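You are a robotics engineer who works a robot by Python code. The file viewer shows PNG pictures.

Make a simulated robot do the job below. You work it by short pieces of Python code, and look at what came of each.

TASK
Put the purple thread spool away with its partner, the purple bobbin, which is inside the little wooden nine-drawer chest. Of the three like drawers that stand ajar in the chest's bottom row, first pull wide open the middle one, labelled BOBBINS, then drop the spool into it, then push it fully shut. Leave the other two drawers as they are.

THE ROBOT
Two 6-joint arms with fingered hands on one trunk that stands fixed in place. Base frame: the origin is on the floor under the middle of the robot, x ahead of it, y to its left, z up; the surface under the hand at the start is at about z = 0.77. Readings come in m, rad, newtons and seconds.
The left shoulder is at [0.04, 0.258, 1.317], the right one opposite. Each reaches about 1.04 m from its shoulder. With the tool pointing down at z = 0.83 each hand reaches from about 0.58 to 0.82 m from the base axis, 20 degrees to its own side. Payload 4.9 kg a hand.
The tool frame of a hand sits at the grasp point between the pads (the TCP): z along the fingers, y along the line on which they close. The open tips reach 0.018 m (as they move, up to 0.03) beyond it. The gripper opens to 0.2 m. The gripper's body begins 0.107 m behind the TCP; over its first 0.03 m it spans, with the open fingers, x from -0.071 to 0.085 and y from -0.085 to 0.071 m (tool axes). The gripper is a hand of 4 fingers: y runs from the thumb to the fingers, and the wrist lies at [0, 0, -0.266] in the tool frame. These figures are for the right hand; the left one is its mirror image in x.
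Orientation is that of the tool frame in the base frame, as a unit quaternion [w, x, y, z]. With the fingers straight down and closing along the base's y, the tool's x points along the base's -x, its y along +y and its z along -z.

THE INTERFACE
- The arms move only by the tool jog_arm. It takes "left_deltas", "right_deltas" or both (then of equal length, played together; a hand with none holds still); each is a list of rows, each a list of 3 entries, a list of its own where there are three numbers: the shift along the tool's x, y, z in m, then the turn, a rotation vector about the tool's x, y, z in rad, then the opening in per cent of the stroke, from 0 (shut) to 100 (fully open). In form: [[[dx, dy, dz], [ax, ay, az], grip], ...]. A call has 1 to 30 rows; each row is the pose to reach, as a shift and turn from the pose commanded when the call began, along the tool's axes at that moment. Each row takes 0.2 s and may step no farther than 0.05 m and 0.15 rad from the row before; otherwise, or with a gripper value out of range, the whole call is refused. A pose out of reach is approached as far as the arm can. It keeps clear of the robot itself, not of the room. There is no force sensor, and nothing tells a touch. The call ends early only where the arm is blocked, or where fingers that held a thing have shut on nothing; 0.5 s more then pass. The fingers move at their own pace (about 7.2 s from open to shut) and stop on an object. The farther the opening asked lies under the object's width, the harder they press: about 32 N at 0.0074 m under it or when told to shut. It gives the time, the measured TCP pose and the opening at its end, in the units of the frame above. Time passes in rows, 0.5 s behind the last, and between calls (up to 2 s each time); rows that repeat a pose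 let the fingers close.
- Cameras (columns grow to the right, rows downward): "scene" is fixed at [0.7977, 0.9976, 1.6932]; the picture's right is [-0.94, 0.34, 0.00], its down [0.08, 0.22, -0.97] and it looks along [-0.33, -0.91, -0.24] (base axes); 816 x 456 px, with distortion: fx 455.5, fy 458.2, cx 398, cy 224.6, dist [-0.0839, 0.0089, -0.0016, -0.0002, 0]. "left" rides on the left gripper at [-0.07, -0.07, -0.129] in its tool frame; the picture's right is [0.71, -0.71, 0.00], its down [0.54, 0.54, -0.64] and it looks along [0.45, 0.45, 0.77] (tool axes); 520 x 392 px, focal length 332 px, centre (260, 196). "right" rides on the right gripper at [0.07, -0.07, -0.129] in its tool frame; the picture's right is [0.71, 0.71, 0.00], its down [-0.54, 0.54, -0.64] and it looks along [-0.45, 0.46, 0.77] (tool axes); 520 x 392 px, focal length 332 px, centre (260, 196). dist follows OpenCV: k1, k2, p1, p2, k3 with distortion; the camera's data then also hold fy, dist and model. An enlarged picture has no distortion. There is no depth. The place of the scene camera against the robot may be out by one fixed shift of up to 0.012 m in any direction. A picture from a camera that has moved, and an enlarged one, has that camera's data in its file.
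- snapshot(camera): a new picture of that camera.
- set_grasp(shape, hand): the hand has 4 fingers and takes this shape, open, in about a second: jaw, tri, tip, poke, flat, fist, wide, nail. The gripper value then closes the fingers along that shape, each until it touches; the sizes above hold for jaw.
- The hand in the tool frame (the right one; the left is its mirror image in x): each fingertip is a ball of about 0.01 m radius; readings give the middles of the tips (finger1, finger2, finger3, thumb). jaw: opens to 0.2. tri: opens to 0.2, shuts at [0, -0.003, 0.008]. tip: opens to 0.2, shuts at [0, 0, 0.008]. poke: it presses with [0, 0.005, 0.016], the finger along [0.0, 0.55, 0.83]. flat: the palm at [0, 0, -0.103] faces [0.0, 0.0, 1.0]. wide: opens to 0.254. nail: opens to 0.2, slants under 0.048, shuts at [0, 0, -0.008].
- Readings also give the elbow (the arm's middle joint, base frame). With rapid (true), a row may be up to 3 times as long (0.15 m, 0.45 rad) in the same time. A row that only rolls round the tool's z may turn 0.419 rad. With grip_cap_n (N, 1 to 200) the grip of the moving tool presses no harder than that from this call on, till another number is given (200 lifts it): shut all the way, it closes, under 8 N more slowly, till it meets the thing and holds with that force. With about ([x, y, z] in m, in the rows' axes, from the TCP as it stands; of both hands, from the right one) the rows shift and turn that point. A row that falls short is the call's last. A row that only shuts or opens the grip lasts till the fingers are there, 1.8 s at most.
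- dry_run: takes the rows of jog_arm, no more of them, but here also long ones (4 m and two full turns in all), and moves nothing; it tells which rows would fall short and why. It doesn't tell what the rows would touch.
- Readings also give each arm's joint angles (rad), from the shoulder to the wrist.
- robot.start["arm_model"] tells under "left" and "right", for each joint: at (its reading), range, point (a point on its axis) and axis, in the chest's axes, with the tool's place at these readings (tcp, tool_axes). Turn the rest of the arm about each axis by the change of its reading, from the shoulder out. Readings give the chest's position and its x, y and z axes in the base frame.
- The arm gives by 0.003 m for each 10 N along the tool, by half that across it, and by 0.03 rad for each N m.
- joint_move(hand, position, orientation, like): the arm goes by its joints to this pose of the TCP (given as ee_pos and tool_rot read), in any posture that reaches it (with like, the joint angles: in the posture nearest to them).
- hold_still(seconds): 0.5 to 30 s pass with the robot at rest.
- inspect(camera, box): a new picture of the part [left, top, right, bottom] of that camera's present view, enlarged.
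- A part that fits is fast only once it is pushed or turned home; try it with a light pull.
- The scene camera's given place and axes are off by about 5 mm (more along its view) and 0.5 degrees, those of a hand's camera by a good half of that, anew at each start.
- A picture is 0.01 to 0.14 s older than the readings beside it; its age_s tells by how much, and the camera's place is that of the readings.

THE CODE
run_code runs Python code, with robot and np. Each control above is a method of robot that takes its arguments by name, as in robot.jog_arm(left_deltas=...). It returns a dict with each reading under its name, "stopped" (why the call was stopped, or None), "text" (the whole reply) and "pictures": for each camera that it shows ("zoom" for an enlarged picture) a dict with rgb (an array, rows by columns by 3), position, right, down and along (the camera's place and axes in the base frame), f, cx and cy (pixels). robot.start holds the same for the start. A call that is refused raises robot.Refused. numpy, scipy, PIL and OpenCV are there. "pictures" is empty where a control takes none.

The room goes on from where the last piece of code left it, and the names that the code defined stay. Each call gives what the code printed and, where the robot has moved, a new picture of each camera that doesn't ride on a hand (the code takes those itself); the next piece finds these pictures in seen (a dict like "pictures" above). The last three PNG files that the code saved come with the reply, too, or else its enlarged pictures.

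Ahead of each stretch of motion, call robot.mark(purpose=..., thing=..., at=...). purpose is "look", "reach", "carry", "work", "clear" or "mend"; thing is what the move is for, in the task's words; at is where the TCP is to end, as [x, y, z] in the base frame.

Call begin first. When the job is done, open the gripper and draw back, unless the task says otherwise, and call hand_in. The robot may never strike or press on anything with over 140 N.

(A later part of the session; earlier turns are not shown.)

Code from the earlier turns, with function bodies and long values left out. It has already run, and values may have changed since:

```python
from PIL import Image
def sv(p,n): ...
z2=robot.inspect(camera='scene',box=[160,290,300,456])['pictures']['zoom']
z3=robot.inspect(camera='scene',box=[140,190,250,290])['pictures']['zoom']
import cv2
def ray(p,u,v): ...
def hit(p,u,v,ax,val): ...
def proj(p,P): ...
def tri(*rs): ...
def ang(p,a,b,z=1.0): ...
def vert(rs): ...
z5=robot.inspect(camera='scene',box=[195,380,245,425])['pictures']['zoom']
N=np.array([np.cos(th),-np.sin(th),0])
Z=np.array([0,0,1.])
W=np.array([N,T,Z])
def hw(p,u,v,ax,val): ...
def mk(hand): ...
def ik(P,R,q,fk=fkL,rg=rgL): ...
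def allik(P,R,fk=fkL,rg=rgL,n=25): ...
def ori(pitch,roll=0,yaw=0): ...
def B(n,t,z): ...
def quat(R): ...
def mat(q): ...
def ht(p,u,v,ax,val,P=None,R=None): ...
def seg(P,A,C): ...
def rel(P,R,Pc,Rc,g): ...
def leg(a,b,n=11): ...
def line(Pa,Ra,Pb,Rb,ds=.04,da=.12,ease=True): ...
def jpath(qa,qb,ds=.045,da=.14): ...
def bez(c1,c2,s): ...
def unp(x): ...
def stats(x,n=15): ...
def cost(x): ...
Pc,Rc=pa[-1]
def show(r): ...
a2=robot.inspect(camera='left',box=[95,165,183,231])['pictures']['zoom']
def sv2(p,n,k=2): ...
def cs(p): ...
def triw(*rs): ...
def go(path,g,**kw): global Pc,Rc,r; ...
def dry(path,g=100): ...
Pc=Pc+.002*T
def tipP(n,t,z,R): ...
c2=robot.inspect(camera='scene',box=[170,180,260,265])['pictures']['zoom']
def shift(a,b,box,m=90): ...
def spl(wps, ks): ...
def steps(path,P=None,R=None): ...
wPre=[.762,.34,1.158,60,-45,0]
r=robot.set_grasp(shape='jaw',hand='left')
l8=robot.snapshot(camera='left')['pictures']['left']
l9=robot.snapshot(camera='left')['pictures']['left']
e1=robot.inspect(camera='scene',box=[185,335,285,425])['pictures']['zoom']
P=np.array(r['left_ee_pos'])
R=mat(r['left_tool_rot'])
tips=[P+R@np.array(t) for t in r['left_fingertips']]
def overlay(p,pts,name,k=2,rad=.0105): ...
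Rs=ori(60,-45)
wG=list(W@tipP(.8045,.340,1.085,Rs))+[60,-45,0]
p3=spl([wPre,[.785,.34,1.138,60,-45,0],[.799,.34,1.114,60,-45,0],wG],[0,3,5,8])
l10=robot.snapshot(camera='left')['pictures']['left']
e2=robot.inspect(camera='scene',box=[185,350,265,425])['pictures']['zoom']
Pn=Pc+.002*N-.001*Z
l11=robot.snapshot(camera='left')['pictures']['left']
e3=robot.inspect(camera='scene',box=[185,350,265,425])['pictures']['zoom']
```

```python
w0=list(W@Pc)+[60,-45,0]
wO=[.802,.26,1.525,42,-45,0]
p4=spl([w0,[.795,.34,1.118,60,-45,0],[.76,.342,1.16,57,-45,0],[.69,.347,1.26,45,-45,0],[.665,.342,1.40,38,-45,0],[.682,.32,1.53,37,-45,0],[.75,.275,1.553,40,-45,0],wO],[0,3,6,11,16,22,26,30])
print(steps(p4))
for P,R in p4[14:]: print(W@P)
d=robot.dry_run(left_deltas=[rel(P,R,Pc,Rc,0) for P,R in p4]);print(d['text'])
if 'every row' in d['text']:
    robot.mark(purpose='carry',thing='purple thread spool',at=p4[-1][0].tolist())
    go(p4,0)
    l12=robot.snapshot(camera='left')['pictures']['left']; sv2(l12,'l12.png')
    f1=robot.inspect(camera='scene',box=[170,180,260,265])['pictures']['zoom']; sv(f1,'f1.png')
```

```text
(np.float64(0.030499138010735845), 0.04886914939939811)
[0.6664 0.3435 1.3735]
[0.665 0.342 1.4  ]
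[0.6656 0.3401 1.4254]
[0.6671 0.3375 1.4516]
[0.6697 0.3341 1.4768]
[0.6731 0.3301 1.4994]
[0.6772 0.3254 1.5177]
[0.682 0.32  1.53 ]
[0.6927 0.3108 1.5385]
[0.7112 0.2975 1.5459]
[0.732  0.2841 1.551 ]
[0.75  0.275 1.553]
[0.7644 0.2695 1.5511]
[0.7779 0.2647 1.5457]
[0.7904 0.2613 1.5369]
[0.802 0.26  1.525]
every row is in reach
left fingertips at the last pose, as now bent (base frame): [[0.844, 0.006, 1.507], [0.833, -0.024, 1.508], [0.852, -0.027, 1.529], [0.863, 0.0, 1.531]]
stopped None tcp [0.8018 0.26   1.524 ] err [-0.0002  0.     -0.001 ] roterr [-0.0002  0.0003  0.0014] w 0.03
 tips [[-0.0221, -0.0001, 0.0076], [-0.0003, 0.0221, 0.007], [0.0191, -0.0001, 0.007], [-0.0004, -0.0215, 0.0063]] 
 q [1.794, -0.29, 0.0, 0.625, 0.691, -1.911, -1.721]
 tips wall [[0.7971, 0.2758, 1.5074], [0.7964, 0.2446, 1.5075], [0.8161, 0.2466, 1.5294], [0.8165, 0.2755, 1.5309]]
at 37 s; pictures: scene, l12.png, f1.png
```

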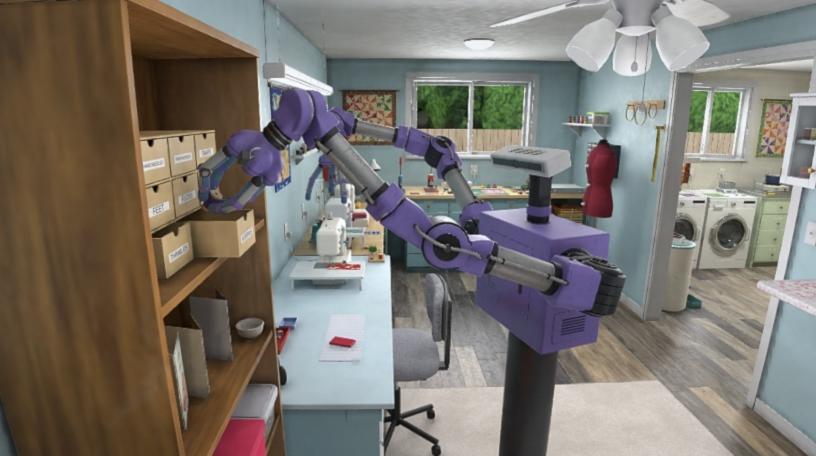

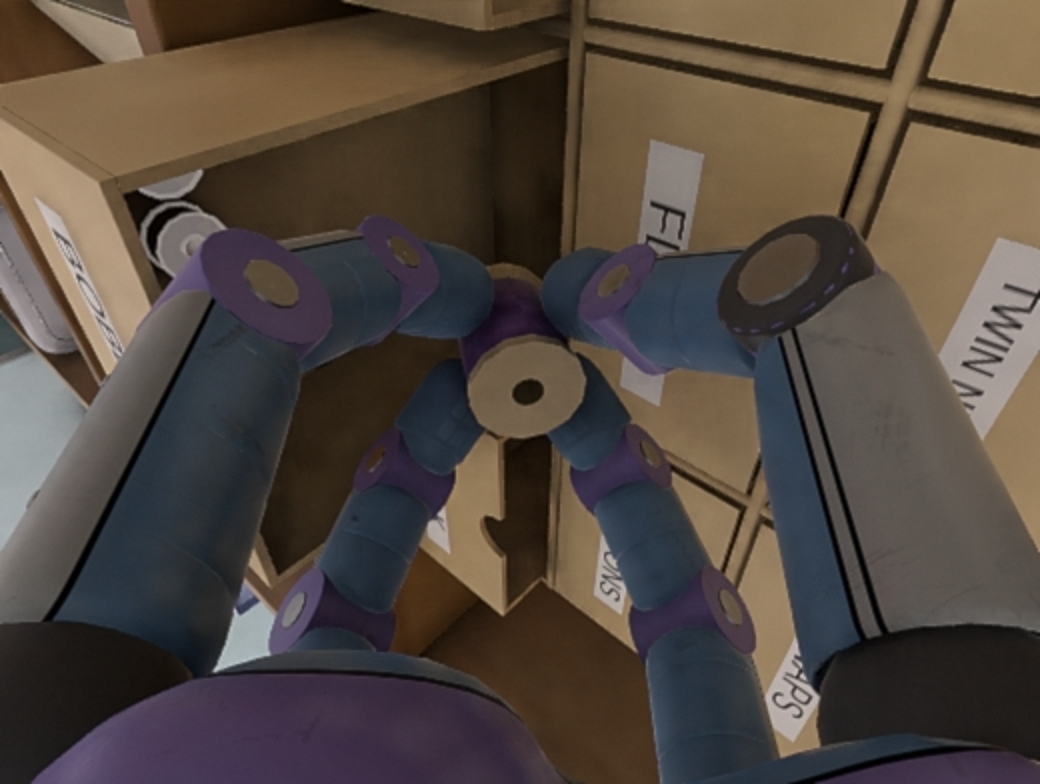

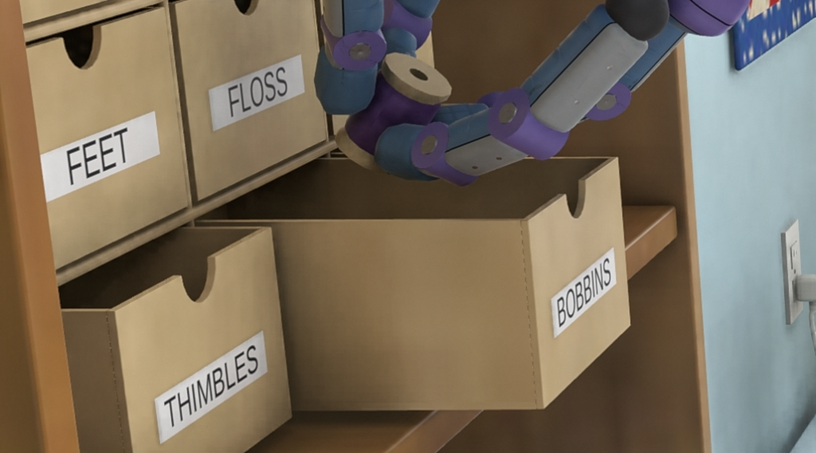

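```python
print('k1 low',hw(cs(f1),545,158,1,.295))
Rd=ori(45,-45);Pd=B(.808,.26,1.511)
path=line(Pc,Rc,Pd,Rd,ds=.008)
d=robot.dry_run(left_deltas=[rel(P,R,Pc,Rc,0) for P,R in path]);print(d['text'])
if 'every row' in d['text']:
    robot.mark(purpose='carry',thing='purple thread spool',at=Pd.tolist())
    go(path+[(Pd,Rd)],[0]*len(path)+[31])
    l13=robot.snapshot(camera='left')['pictures']['left']; sv2(l13,'l13.png')
    f2=robot.inspect(camera='scene',box=[170,180,260,265])['pictures']['zoom']; sv(f2,'f2.png')
```

```text
k1 low [0.7331 0.295  1.5088]
every row is in reach
left fingertips at the last pose, as now bent (base frame): [[0.848, 0.005, 1.494], [0.838, -0.025, 1.494], [0.858, -0.029, 1.515], [0.868, -0.002, 1.517]]
stopped None tcp [0.8068 0.258  1.5103] err [-0.0012 -0.002  -0.0007] roterr [-0.0037 -0.0016  0.0036] w 0.0616
 tips [[-0.0398, -0.0004, 0.0079], [0.0, 0.0405, 0.0086], [0.0396, -0.0002, 0.0078], [-0.0001, -0.0409, 0.0082]] 
 q [1.871, -0.286, 0.0, 0.456, 0.684, -1.854, -1.752]
 tips wall [[0.7927, 0.2865, 1.4851], [0.7925, 0.2295, 1.484], [0.8322, 0.2301, 1.5245], [0.8332, 0.2869, 1.5248]]
at 39 s; pictures: scene, l13.png, f2.png
```

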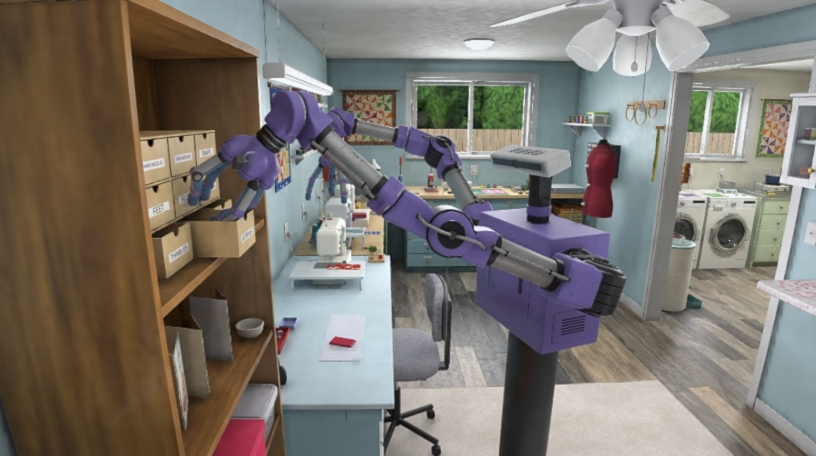

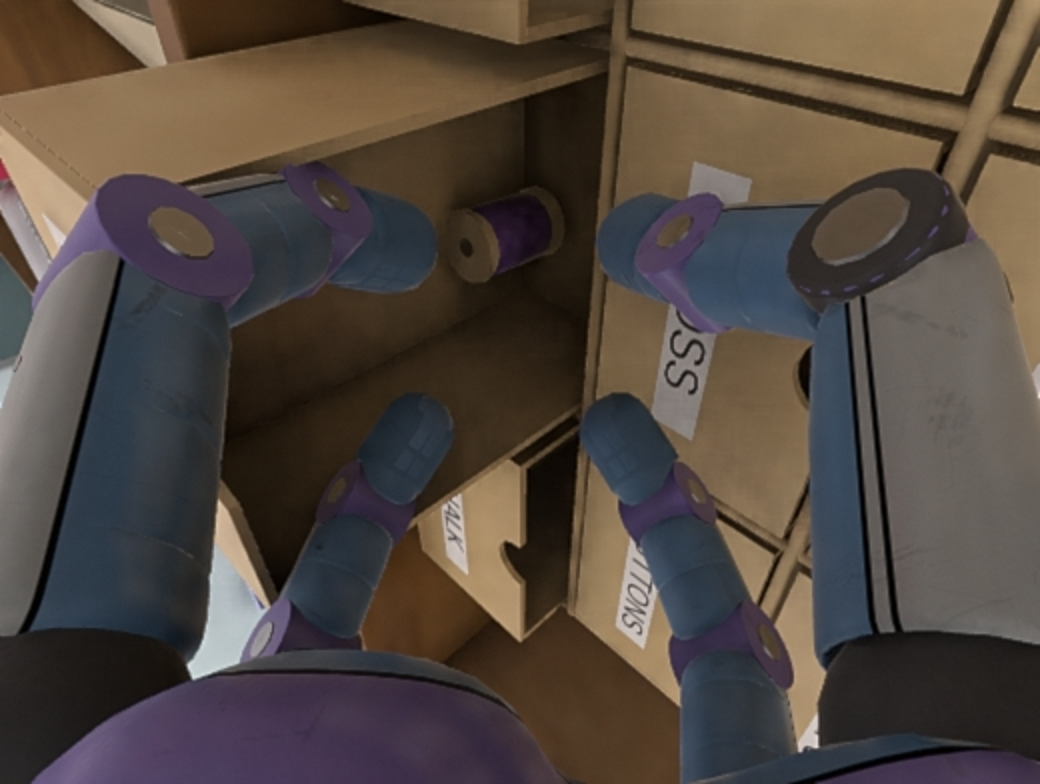

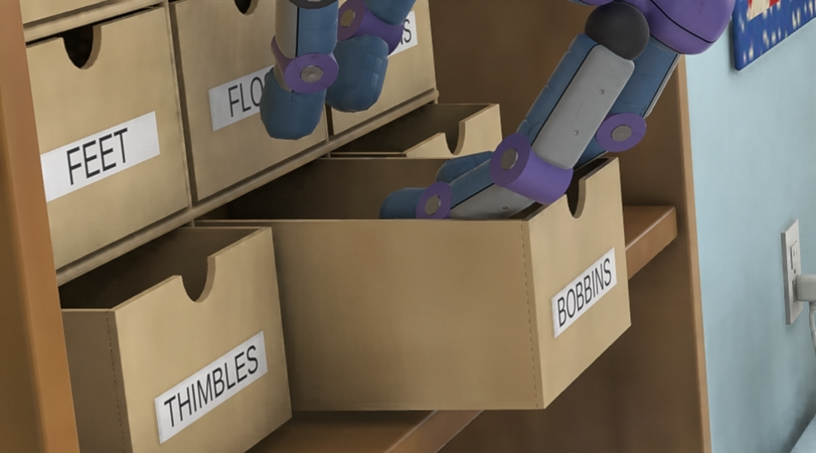

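```python
w0=list(W@Pc)+[45,-45,0]
wP=[.698,.26,1.450,30,-45,-5]
p5=spl([w0,[.792,.26,1.536,42,-45,0],[.745,.262,1.545,37,-45,-2],[.697,.263,1.527,33,-45,-5],[.685,.262,1.482,30,-45,-5],wP],[0,3,6,9,12,15])
q=np.array(r['left_joint angles'])
for P,R in p5:
    q,e=ik(P,R,q);print(W@P,q,round(e,4))
Rp=ori(30,-45,-5)
d=robot.dry_run(left_deltas=[rel(P,R,Pc,Rc,7) for P,R in p5+[(B(.84,.26,1.45),Rp)]]);print(d['text'])
if 'every row' in d['text']:
    robot.mark(purpose='reach',thing='middle drawer labelled BOBBINS',at=p5[-1][0].tolist())
    go(p5,7)
    l14=robot.snapshot(camera='left')['pictures']['left']; sv2(l14,'l14.png')
    f3=robot.inspect(camera='scene',box=[170,180,260,265])['pictures']['zoom']; sv(f3,'f3.png')
```

```text
[0.8055 0.26   1.5214] [ 1.8844 -0.2829  0.      0.4534  0.6829 -1.8448 -1.7536] 0.0
[0.7996 0.26   1.53  ] [ 1.8522 -0.284   0.      0.5364  0.6973 -1.8927 -1.7287] 0.0
[0.792 0.26  1.536] [ 1.8048 -0.2873  0.      0.6438  0.7136 -1.9516 -1.6985] 0.0
[0.7798 0.2604 1.5403] [ 1.7392 -0.2913  0.      0.786   0.7418 -2.0292 -1.6647] 0.0
[0.7625 0.2613 1.5436] [ 1.6679 -0.2944  0.      0.943   0.7848 -2.1167 -1.6313] 0.0
[0.745 0.262 1.545] [ 1.6075 -0.2971  0.      1.0765  0.8287 -2.1911 -1.6034] 0.0
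[0.7269 0.2625 1.5422] [ 1.5477 -0.2993  0.      1.2016  0.8798 -2.2636 -1.577 ] 0.0
[0.7088 0.2628 1.5355] [ 1.4855 -0.3016  0.      1.3222  0.9343 -2.3321 -1.5522] 0.0
[0.697 0.263 1.527] [ 1.4324 -0.3081  0.      1.4115  0.9555 -2.3663 -1.5435] 0.0
[0.691  0.2628 1.5143] [ 1.3744 -0.3223  0.      1.4872  0.9355 -2.3646 -1.5596] 0.0
[0.6867 0.2625 1.4973] [ 1.3084 -0.3405  0.      1.5607  0.9016 -2.3488 -1.591 ] 0.0
[0.685 0.262 1.482] [ 1.2586 -0.3555  0.      1.6067  0.8714 -2.3317 -1.6203] 0.0
[0.6865 0.2615 1.4701] [ 1.2278 -0.3654  0.      1.6253  0.8467 -2.3137 -1.6443] 0.0
[0.6909 0.2608 1.4593] [ 1.2032 -0.3733  0.      1.6309  0.8169 -2.2836 -1.6737] 0.0
[0.698 0.26  1.45 ] [ 1.1859 -0.3788  0.      1.6234  0.7844 -2.2436 -1.7061] 0.0
every row is in reach
left fingertips at the last pose, as now bent (base frame): [[0.884, 0.006, 1.421], [0.861, -0.045, 1.421], [0.887, -0.057, 1.47], [0.91, -0.004, 1.47]]
stopped None tcp [0.6983 0.2575 1.4483] err [ 0.0003 -0.0025 -0.0017] roterr [-0.0001 -0.0012 -0.0004] w 0.0134
 tips [[-0.0158, 0.0002, 0.0084], [-0.0003, 0.0169, 0.0076], [0.0167, 0.0004, 0.0078], [-0.0006, -0.0165, 0.0084]] 
 q [1.182, -0.384, 0.0, 1.627, 0.78, -2.246, -1.705]
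 tips wall [[0.7008, 0.2683, 1.4343], [0.6977, 0.2457, 1.434], [0.7097, 0.2443, 1.4544], [0.7121, 0.2684, 1.4538]]
at 42 s; pictures: scene, l14.png, f3.png
```

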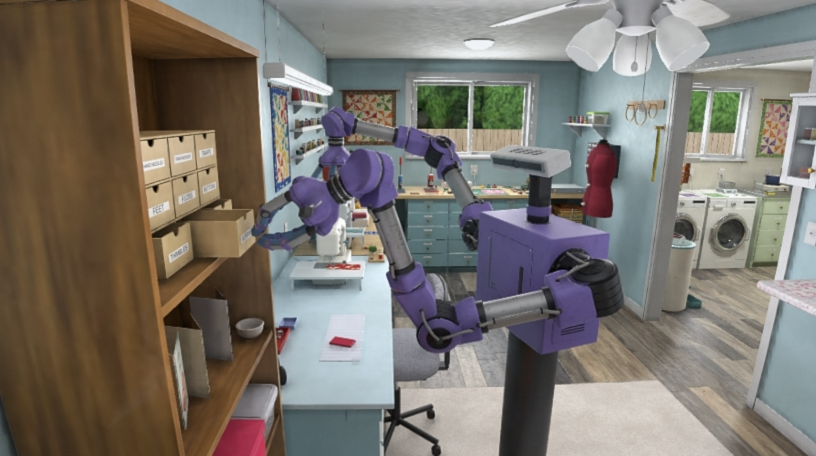

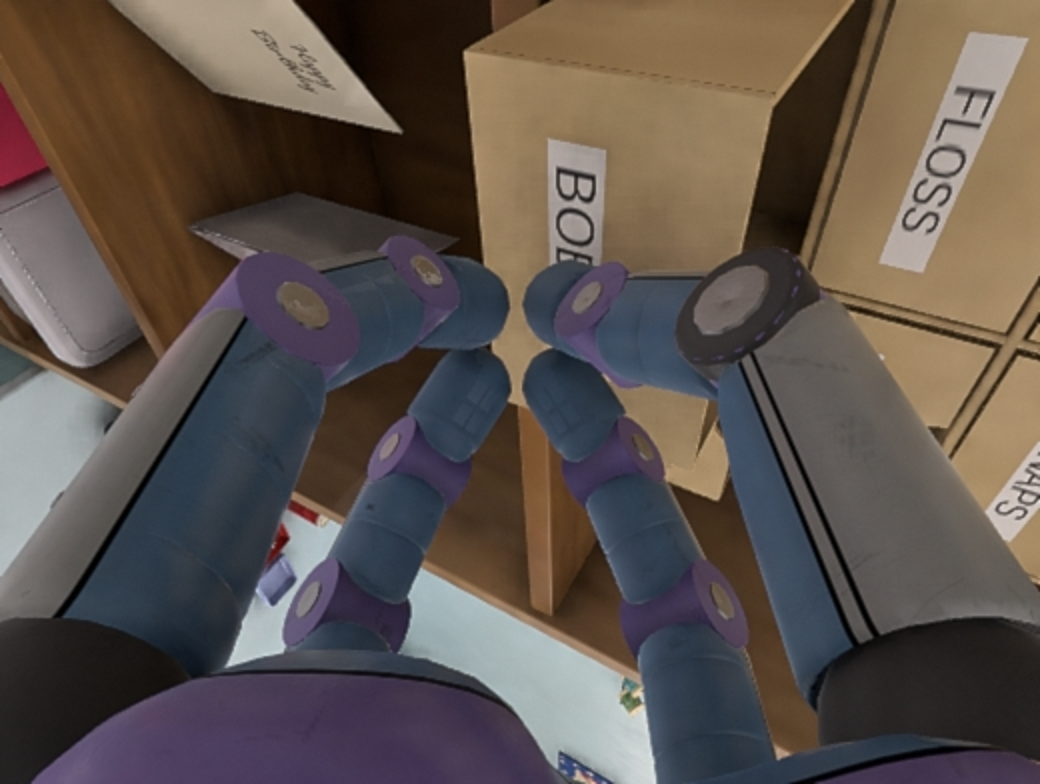

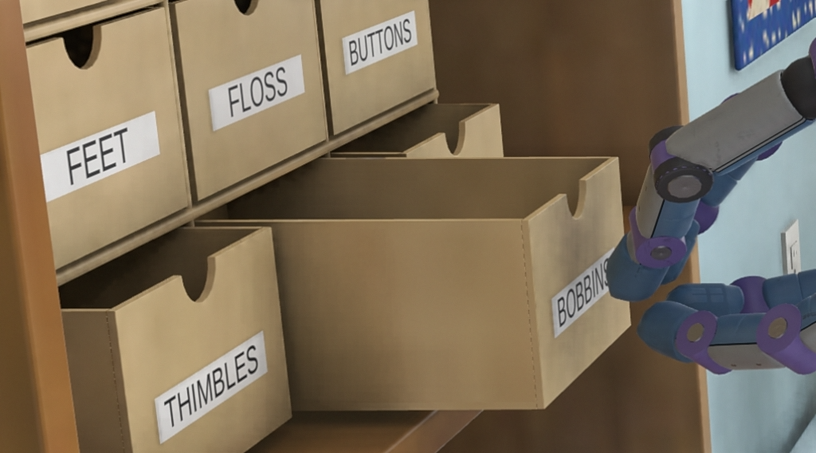

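```python
p6=spl([wP,[.712,.262,1.453,30,-45,-5],[.77,.262,1.454,30,-45,-5],[.818,.262,1.454,30,-45,-5],[.830,.262,1.454,30,-45,-5]],[0,2,8,13,16])
robot.mark(purpose='work',thing='middle drawer labelled BOBBINS',at=B(.835,.262,1.454).tolist())
go(p6,7)
l15=robot.snapshot(camera='left')['pictures']['left']; sv2(l15,'l15.png')
f4=robot.inspect(camera='scene',box=[170,180,260,265])['pictures']['zoom']; sv(f4,'f4.png')
g1=robot.inspect(camera='left',box=[320,0,460,105])['pictures']['zoom']; sv2(g1,'g1.png')
```

```text
stopped None tcp [0.8297 0.262  1.4523] err [-0.0003  0.     -0.0017] roterr [-0.0008 -0.006  -0.    ] w 0.0139
 tips [[-0.0158, 0.0002, 0.0084], [-0.0003, 0.0169, 0.0076], [0.0167, 0.0004, 0.0078], [0.0004, -0.017, 0.0075]] 
 q [1.415, -0.311, 0.0, 1.052, 0.597, -1.73, -1.929]
 tips wall [[0.8321, 0.2729, 1.4383], [0.8291, 0.2503, 1.4379], [0.8411, 0.2489, 1.4583], [0.8433, 0.2726, 1.4592]]
at 46 s; pictures: scene, l15.png, f4.png, g1.png
```

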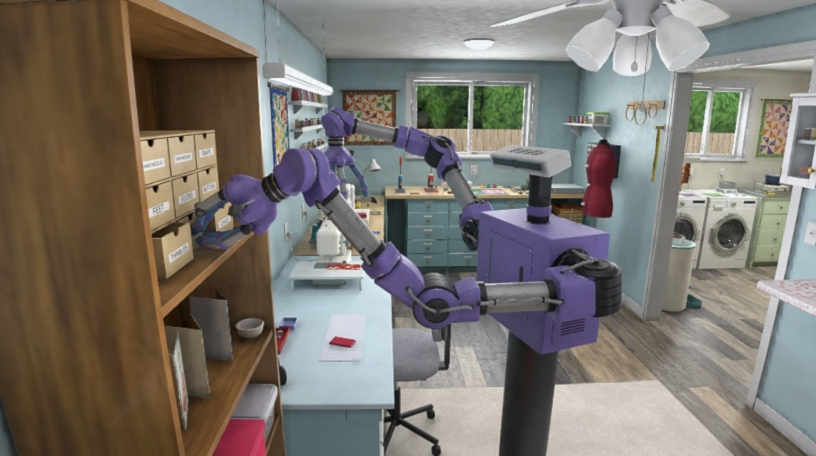

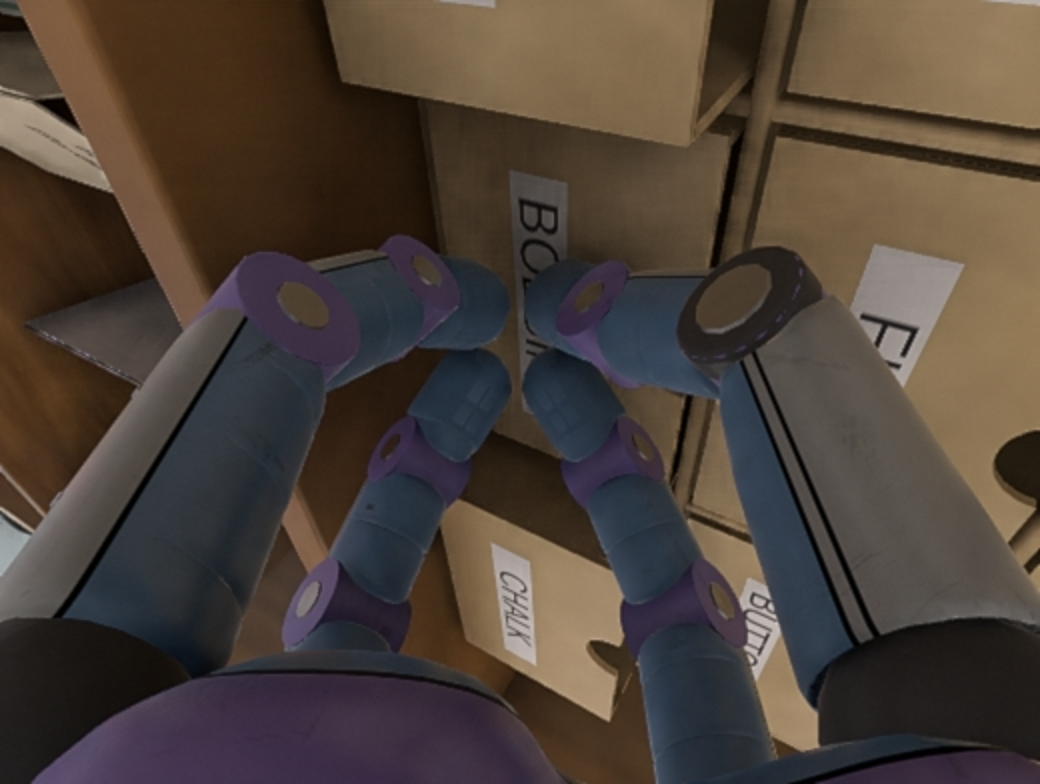

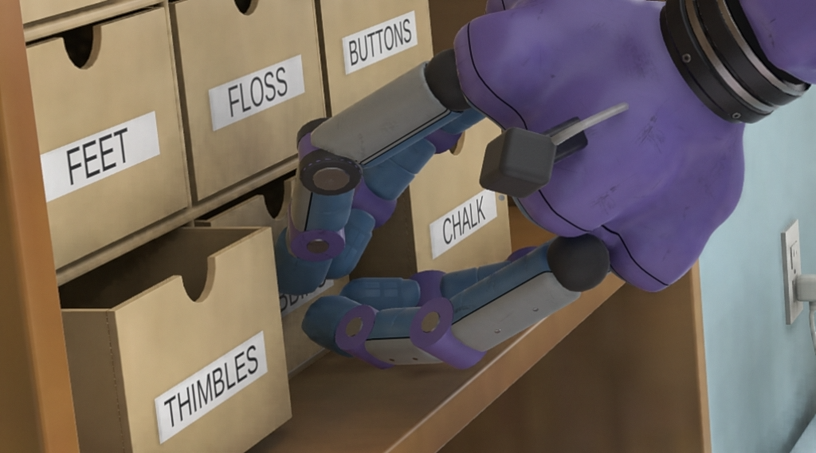

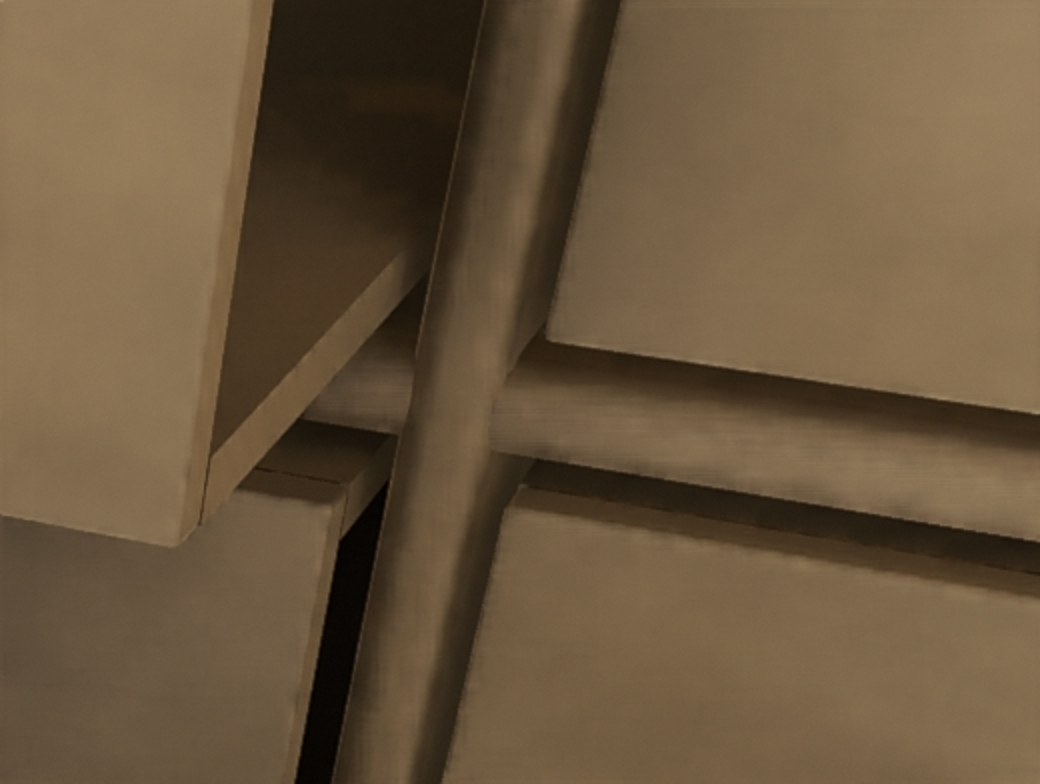

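```python
a=hw(g1,164,251,1,.318);b=hw(g1,253.5,252.5,1,.318);print(a,b)
rest=b[0]-a[0];print('rest',rest)
dn=float(np.clip(rest,0.002,.008))+.002
robot.mark(purpose='work',thing='middle drawer labelled BOBBINS',at=(Pc+dn*N).tolist())
go([(Pc+dn*N*s,Rc) for s in (.4,.75,1)],7)
g2=robot.inspect(camera='left',box=[320,0,460,105])['pictures']['zoom']; sv2(g2,'g2.png')
f5=robot.inspect(camera='scene',box=[170,180,260,265])['pictures']['zoom']; sv(f5,'f5.png')
print('thimbles',shift(c2,f5,(160,345,262,430)),'floss',shift(c2,f5,(212,60,290,115)))
```

```text
[0.8463 0.318  1.4878] [0.8495 0.318  1.4956]
rest 0.0031346281995733305
stopped None tcp [0.8337 0.2612 1.454 ] err [-0.0014 -0.0008  0.    ] roterr [-0.0035 -0.0014  0.0003] w 0.0136
 tips [[-0.0158, 0.0002, 0.0084], [-0.0003, 0.0169, 0.0076], [0.0167, 0.0004, 0.0078], [-0.0005, -0.0155, 0.009]] 
 q [1.428, -0.309, 0.0, 1.026, 0.59, -1.707, -1.937]
 tips wall [[0.8363, 0.272, 1.44], [0.8332, 0.2494, 1.4397], [0.8452, 0.248, 1.46], [0.8478, 0.2713, 1.4586]]
thimbles (0, 0, 1.0) floss (0, 0, 0.98)
at 47 s; pictures: scene, g2.png, f5.png
```

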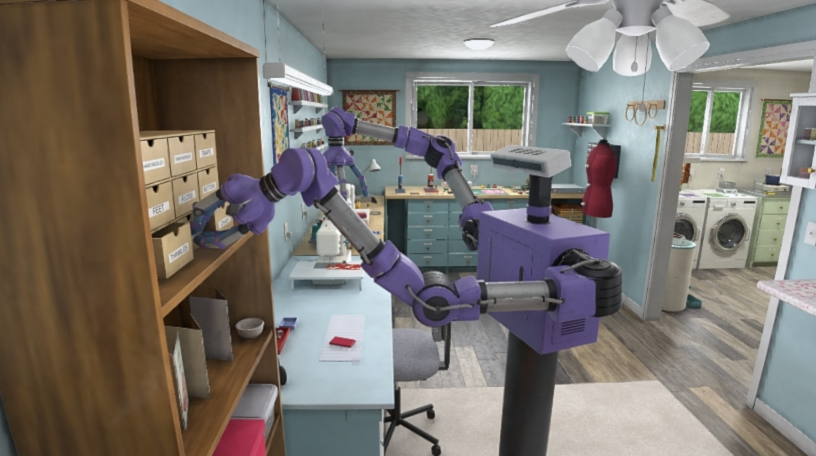

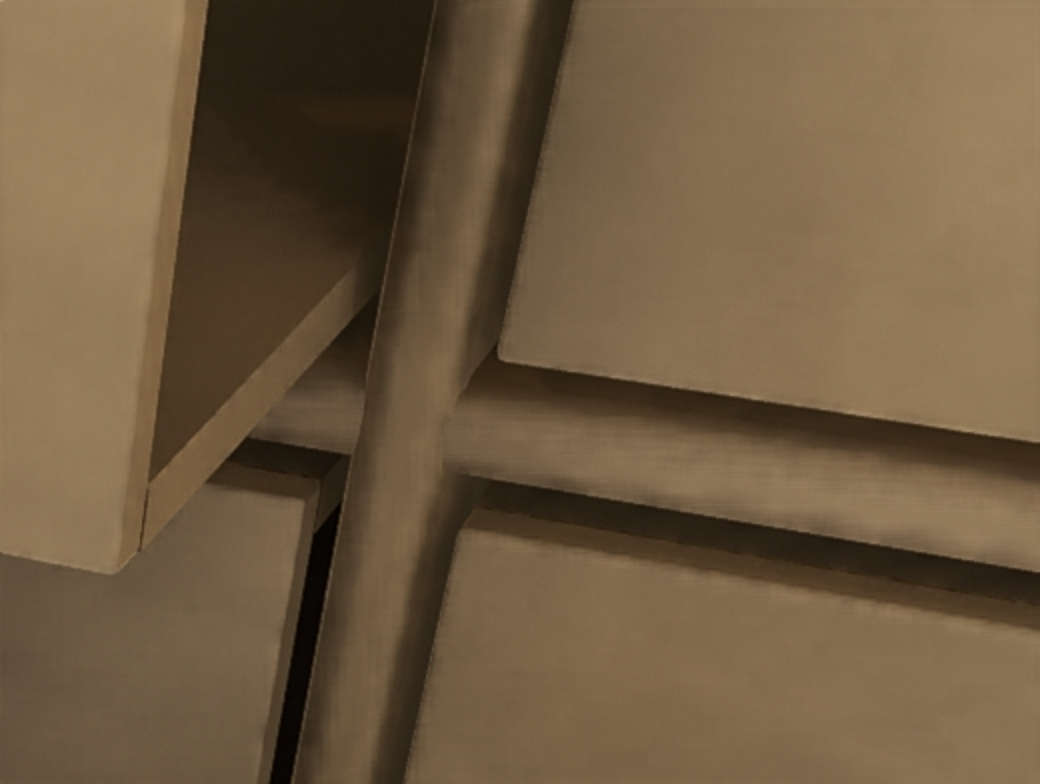

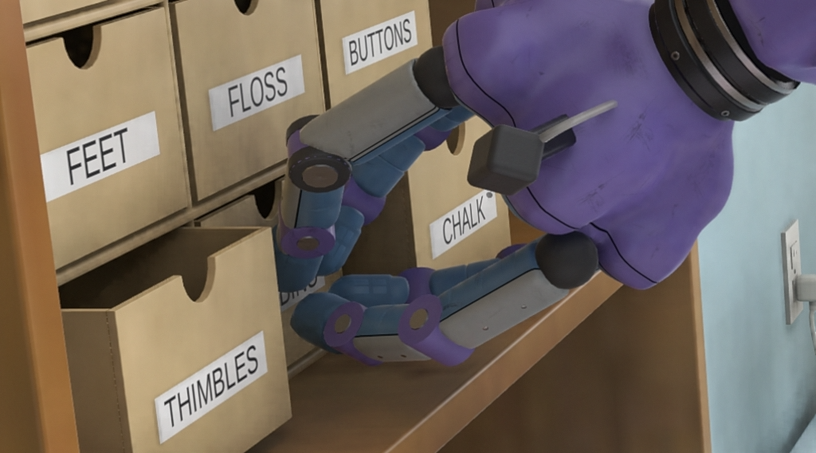

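```python
a=hw(g2,305/2,499/2,1,.318);b=hw(g2,461/2,529/2,1,.318);print(a,b,'rest',b[0]-a[0])
a=hw(g2,321/2,478/2,1,.318);b=hw(g2,475/2,506/2,1,.318);print('seam',b[0]-a[0])
f6=robot.inspect(camera='scene',box=[172,200,212,228])['pictures']['zoom']; sv(f6,'f6.png')
w0=list(W@Pc)+[30,-45,-5]
p7=spl([w0,[.77,.263,1.46,30,-45,-5],[.71,.29,1.475,30,-45,-5],[.66,.34,1.49,30,-45,-5]],[0,4,8,13])
dry(p7,7)
```

```text
[0.8496 0.318  1.4882] [0.8493 0.318  1.4958] rest -0.0002739896591478219
seam -0.00016445248104746124
every row is in reach
left fingertips at the last pose, as now bent (base frame): [[0.74, 0.121, 1.475], [0.73, 0.1, 1.475], [0.741, 0.096, 1.495], [0.75, 0.116, 1.495]]
at 47 s; pictures: scene, f6.png
```

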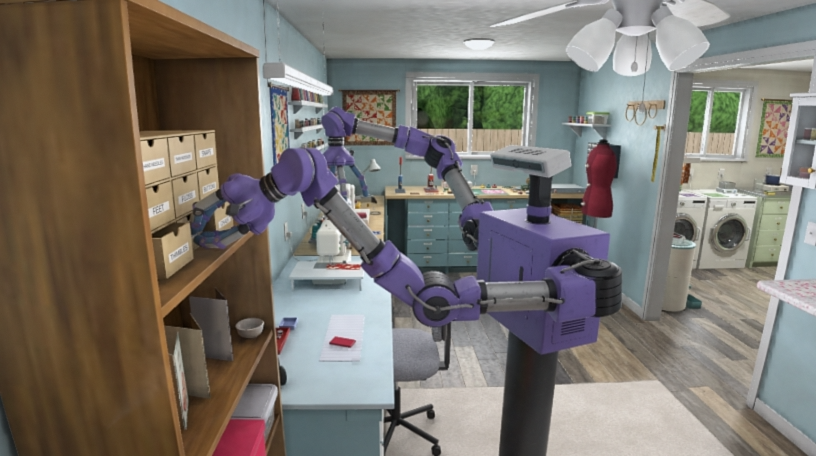

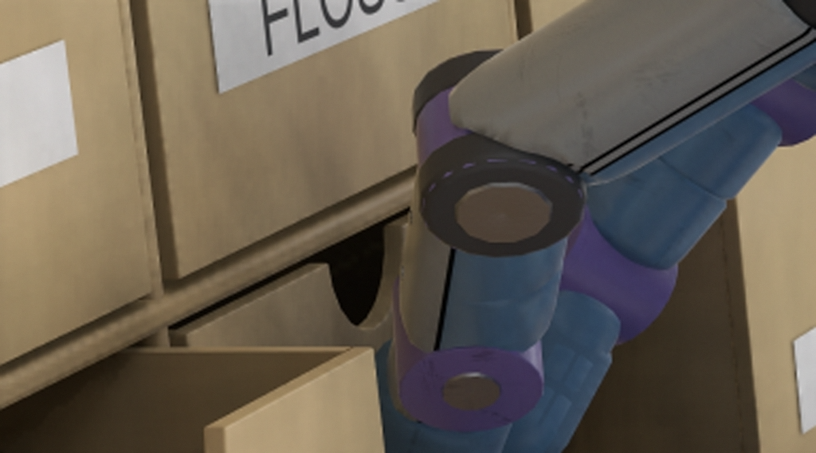

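```python
robot.mark(purpose='clear',thing='middle drawer labelled BOBBINS',at=p7[-1][0].tolist())
go(p7,[7]*5+[100]*8)
h1=robot.inspect(camera='scene',box=[140,190,250,290])['pictures']['zoom']; sv(h1,'h1.png')
h2=robot.inspect(camera='scene',box=[160,290,300,456])['pictures']['zoom']; sv(h2,'h2.png')
l16=robot.snapshot(camera='left')['pictures']['left']; sv2(l16,'l16.png')
print('thimbles',shift(z3,h1,(290,235,385,330)),'chalk',shift(z3,h1,(520,112,580,175)),'floss',shift(z3,h1,(335,5,415,65)))
print('card1',shift(z2,h2,(262,180,298,370)),'card2',shift(z2,h2,(300,70,350,250)),'bowl',shift(z2,h2,(430,70,510,130)))
```

```text
stopped None tcp [0.6604 0.3393 1.4901] err [ 0.0004 -0.0007  0.0001] roterr [-0.0035 -0.0014  0.0003] w 0.1998
 tips [[-0.1099, 0.0002, 0.0075], [0.0001, 0.1098, 0.0076], [0.1093, -0.0004, 0.0087], [-0.0002, -0.1101, 0.0086]] 
 q [1.281, -0.145, 0.0, 1.637, 1.155, -2.428, -1.529]
 tips wall [[0.6347, 0.4194, 1.419], [0.6212, 0.2647, 1.4193], [0.6999, 0.2585, 1.5528], [0.7136, 0.4129, 1.5529]]
thimbles (0, 0, 1.0) chalk (0, 0, 1.0) floss (0, 0, 1.0)
card1 (0, 0, 1.0) card2 (0, 0, 0.99) bowl (0, 0, 1.0)
at 50 s; pictures: scene, h1.png, h2.png, l16.png
```

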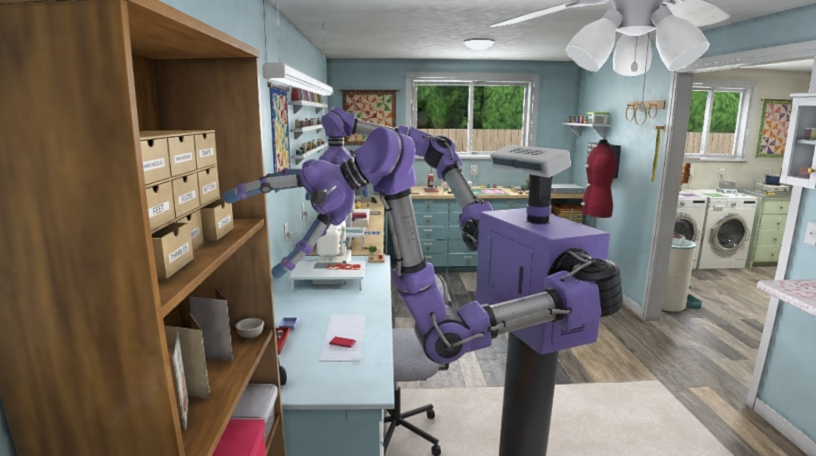

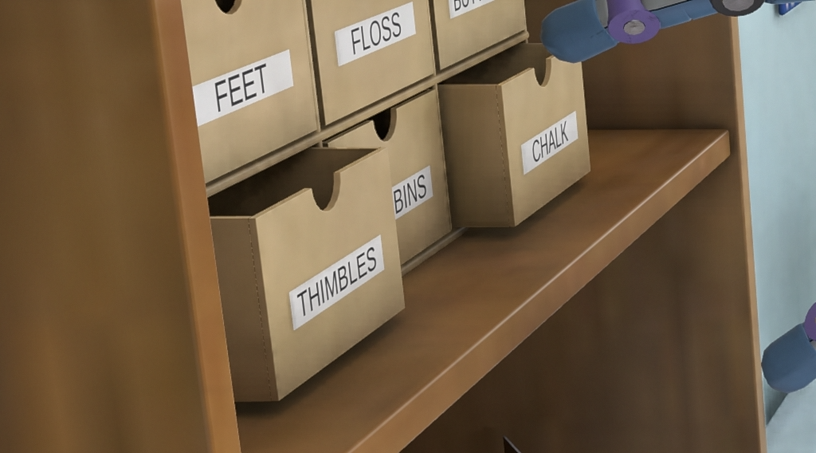

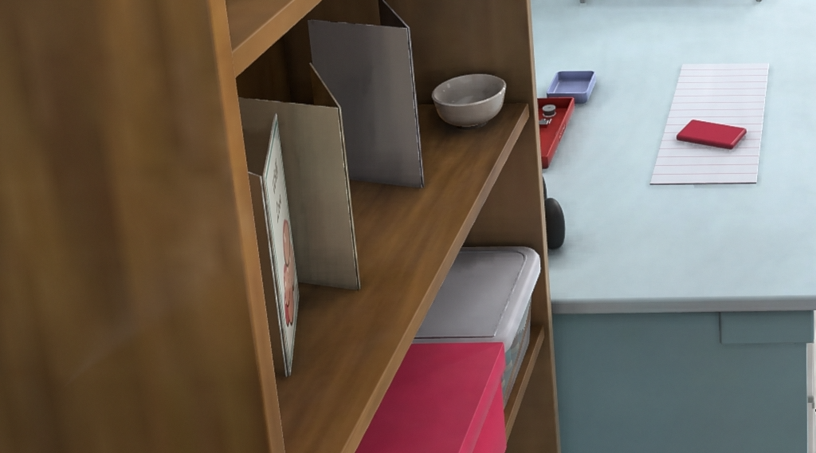

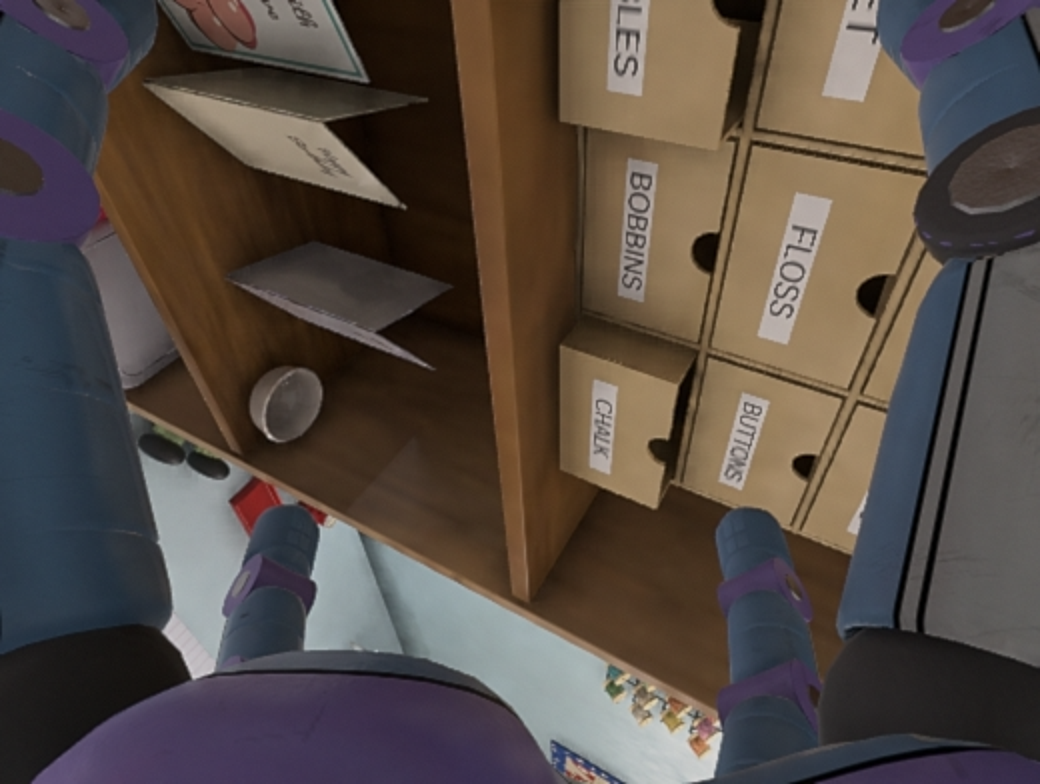

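Request:
hand_in()

```text
Handed in.
```

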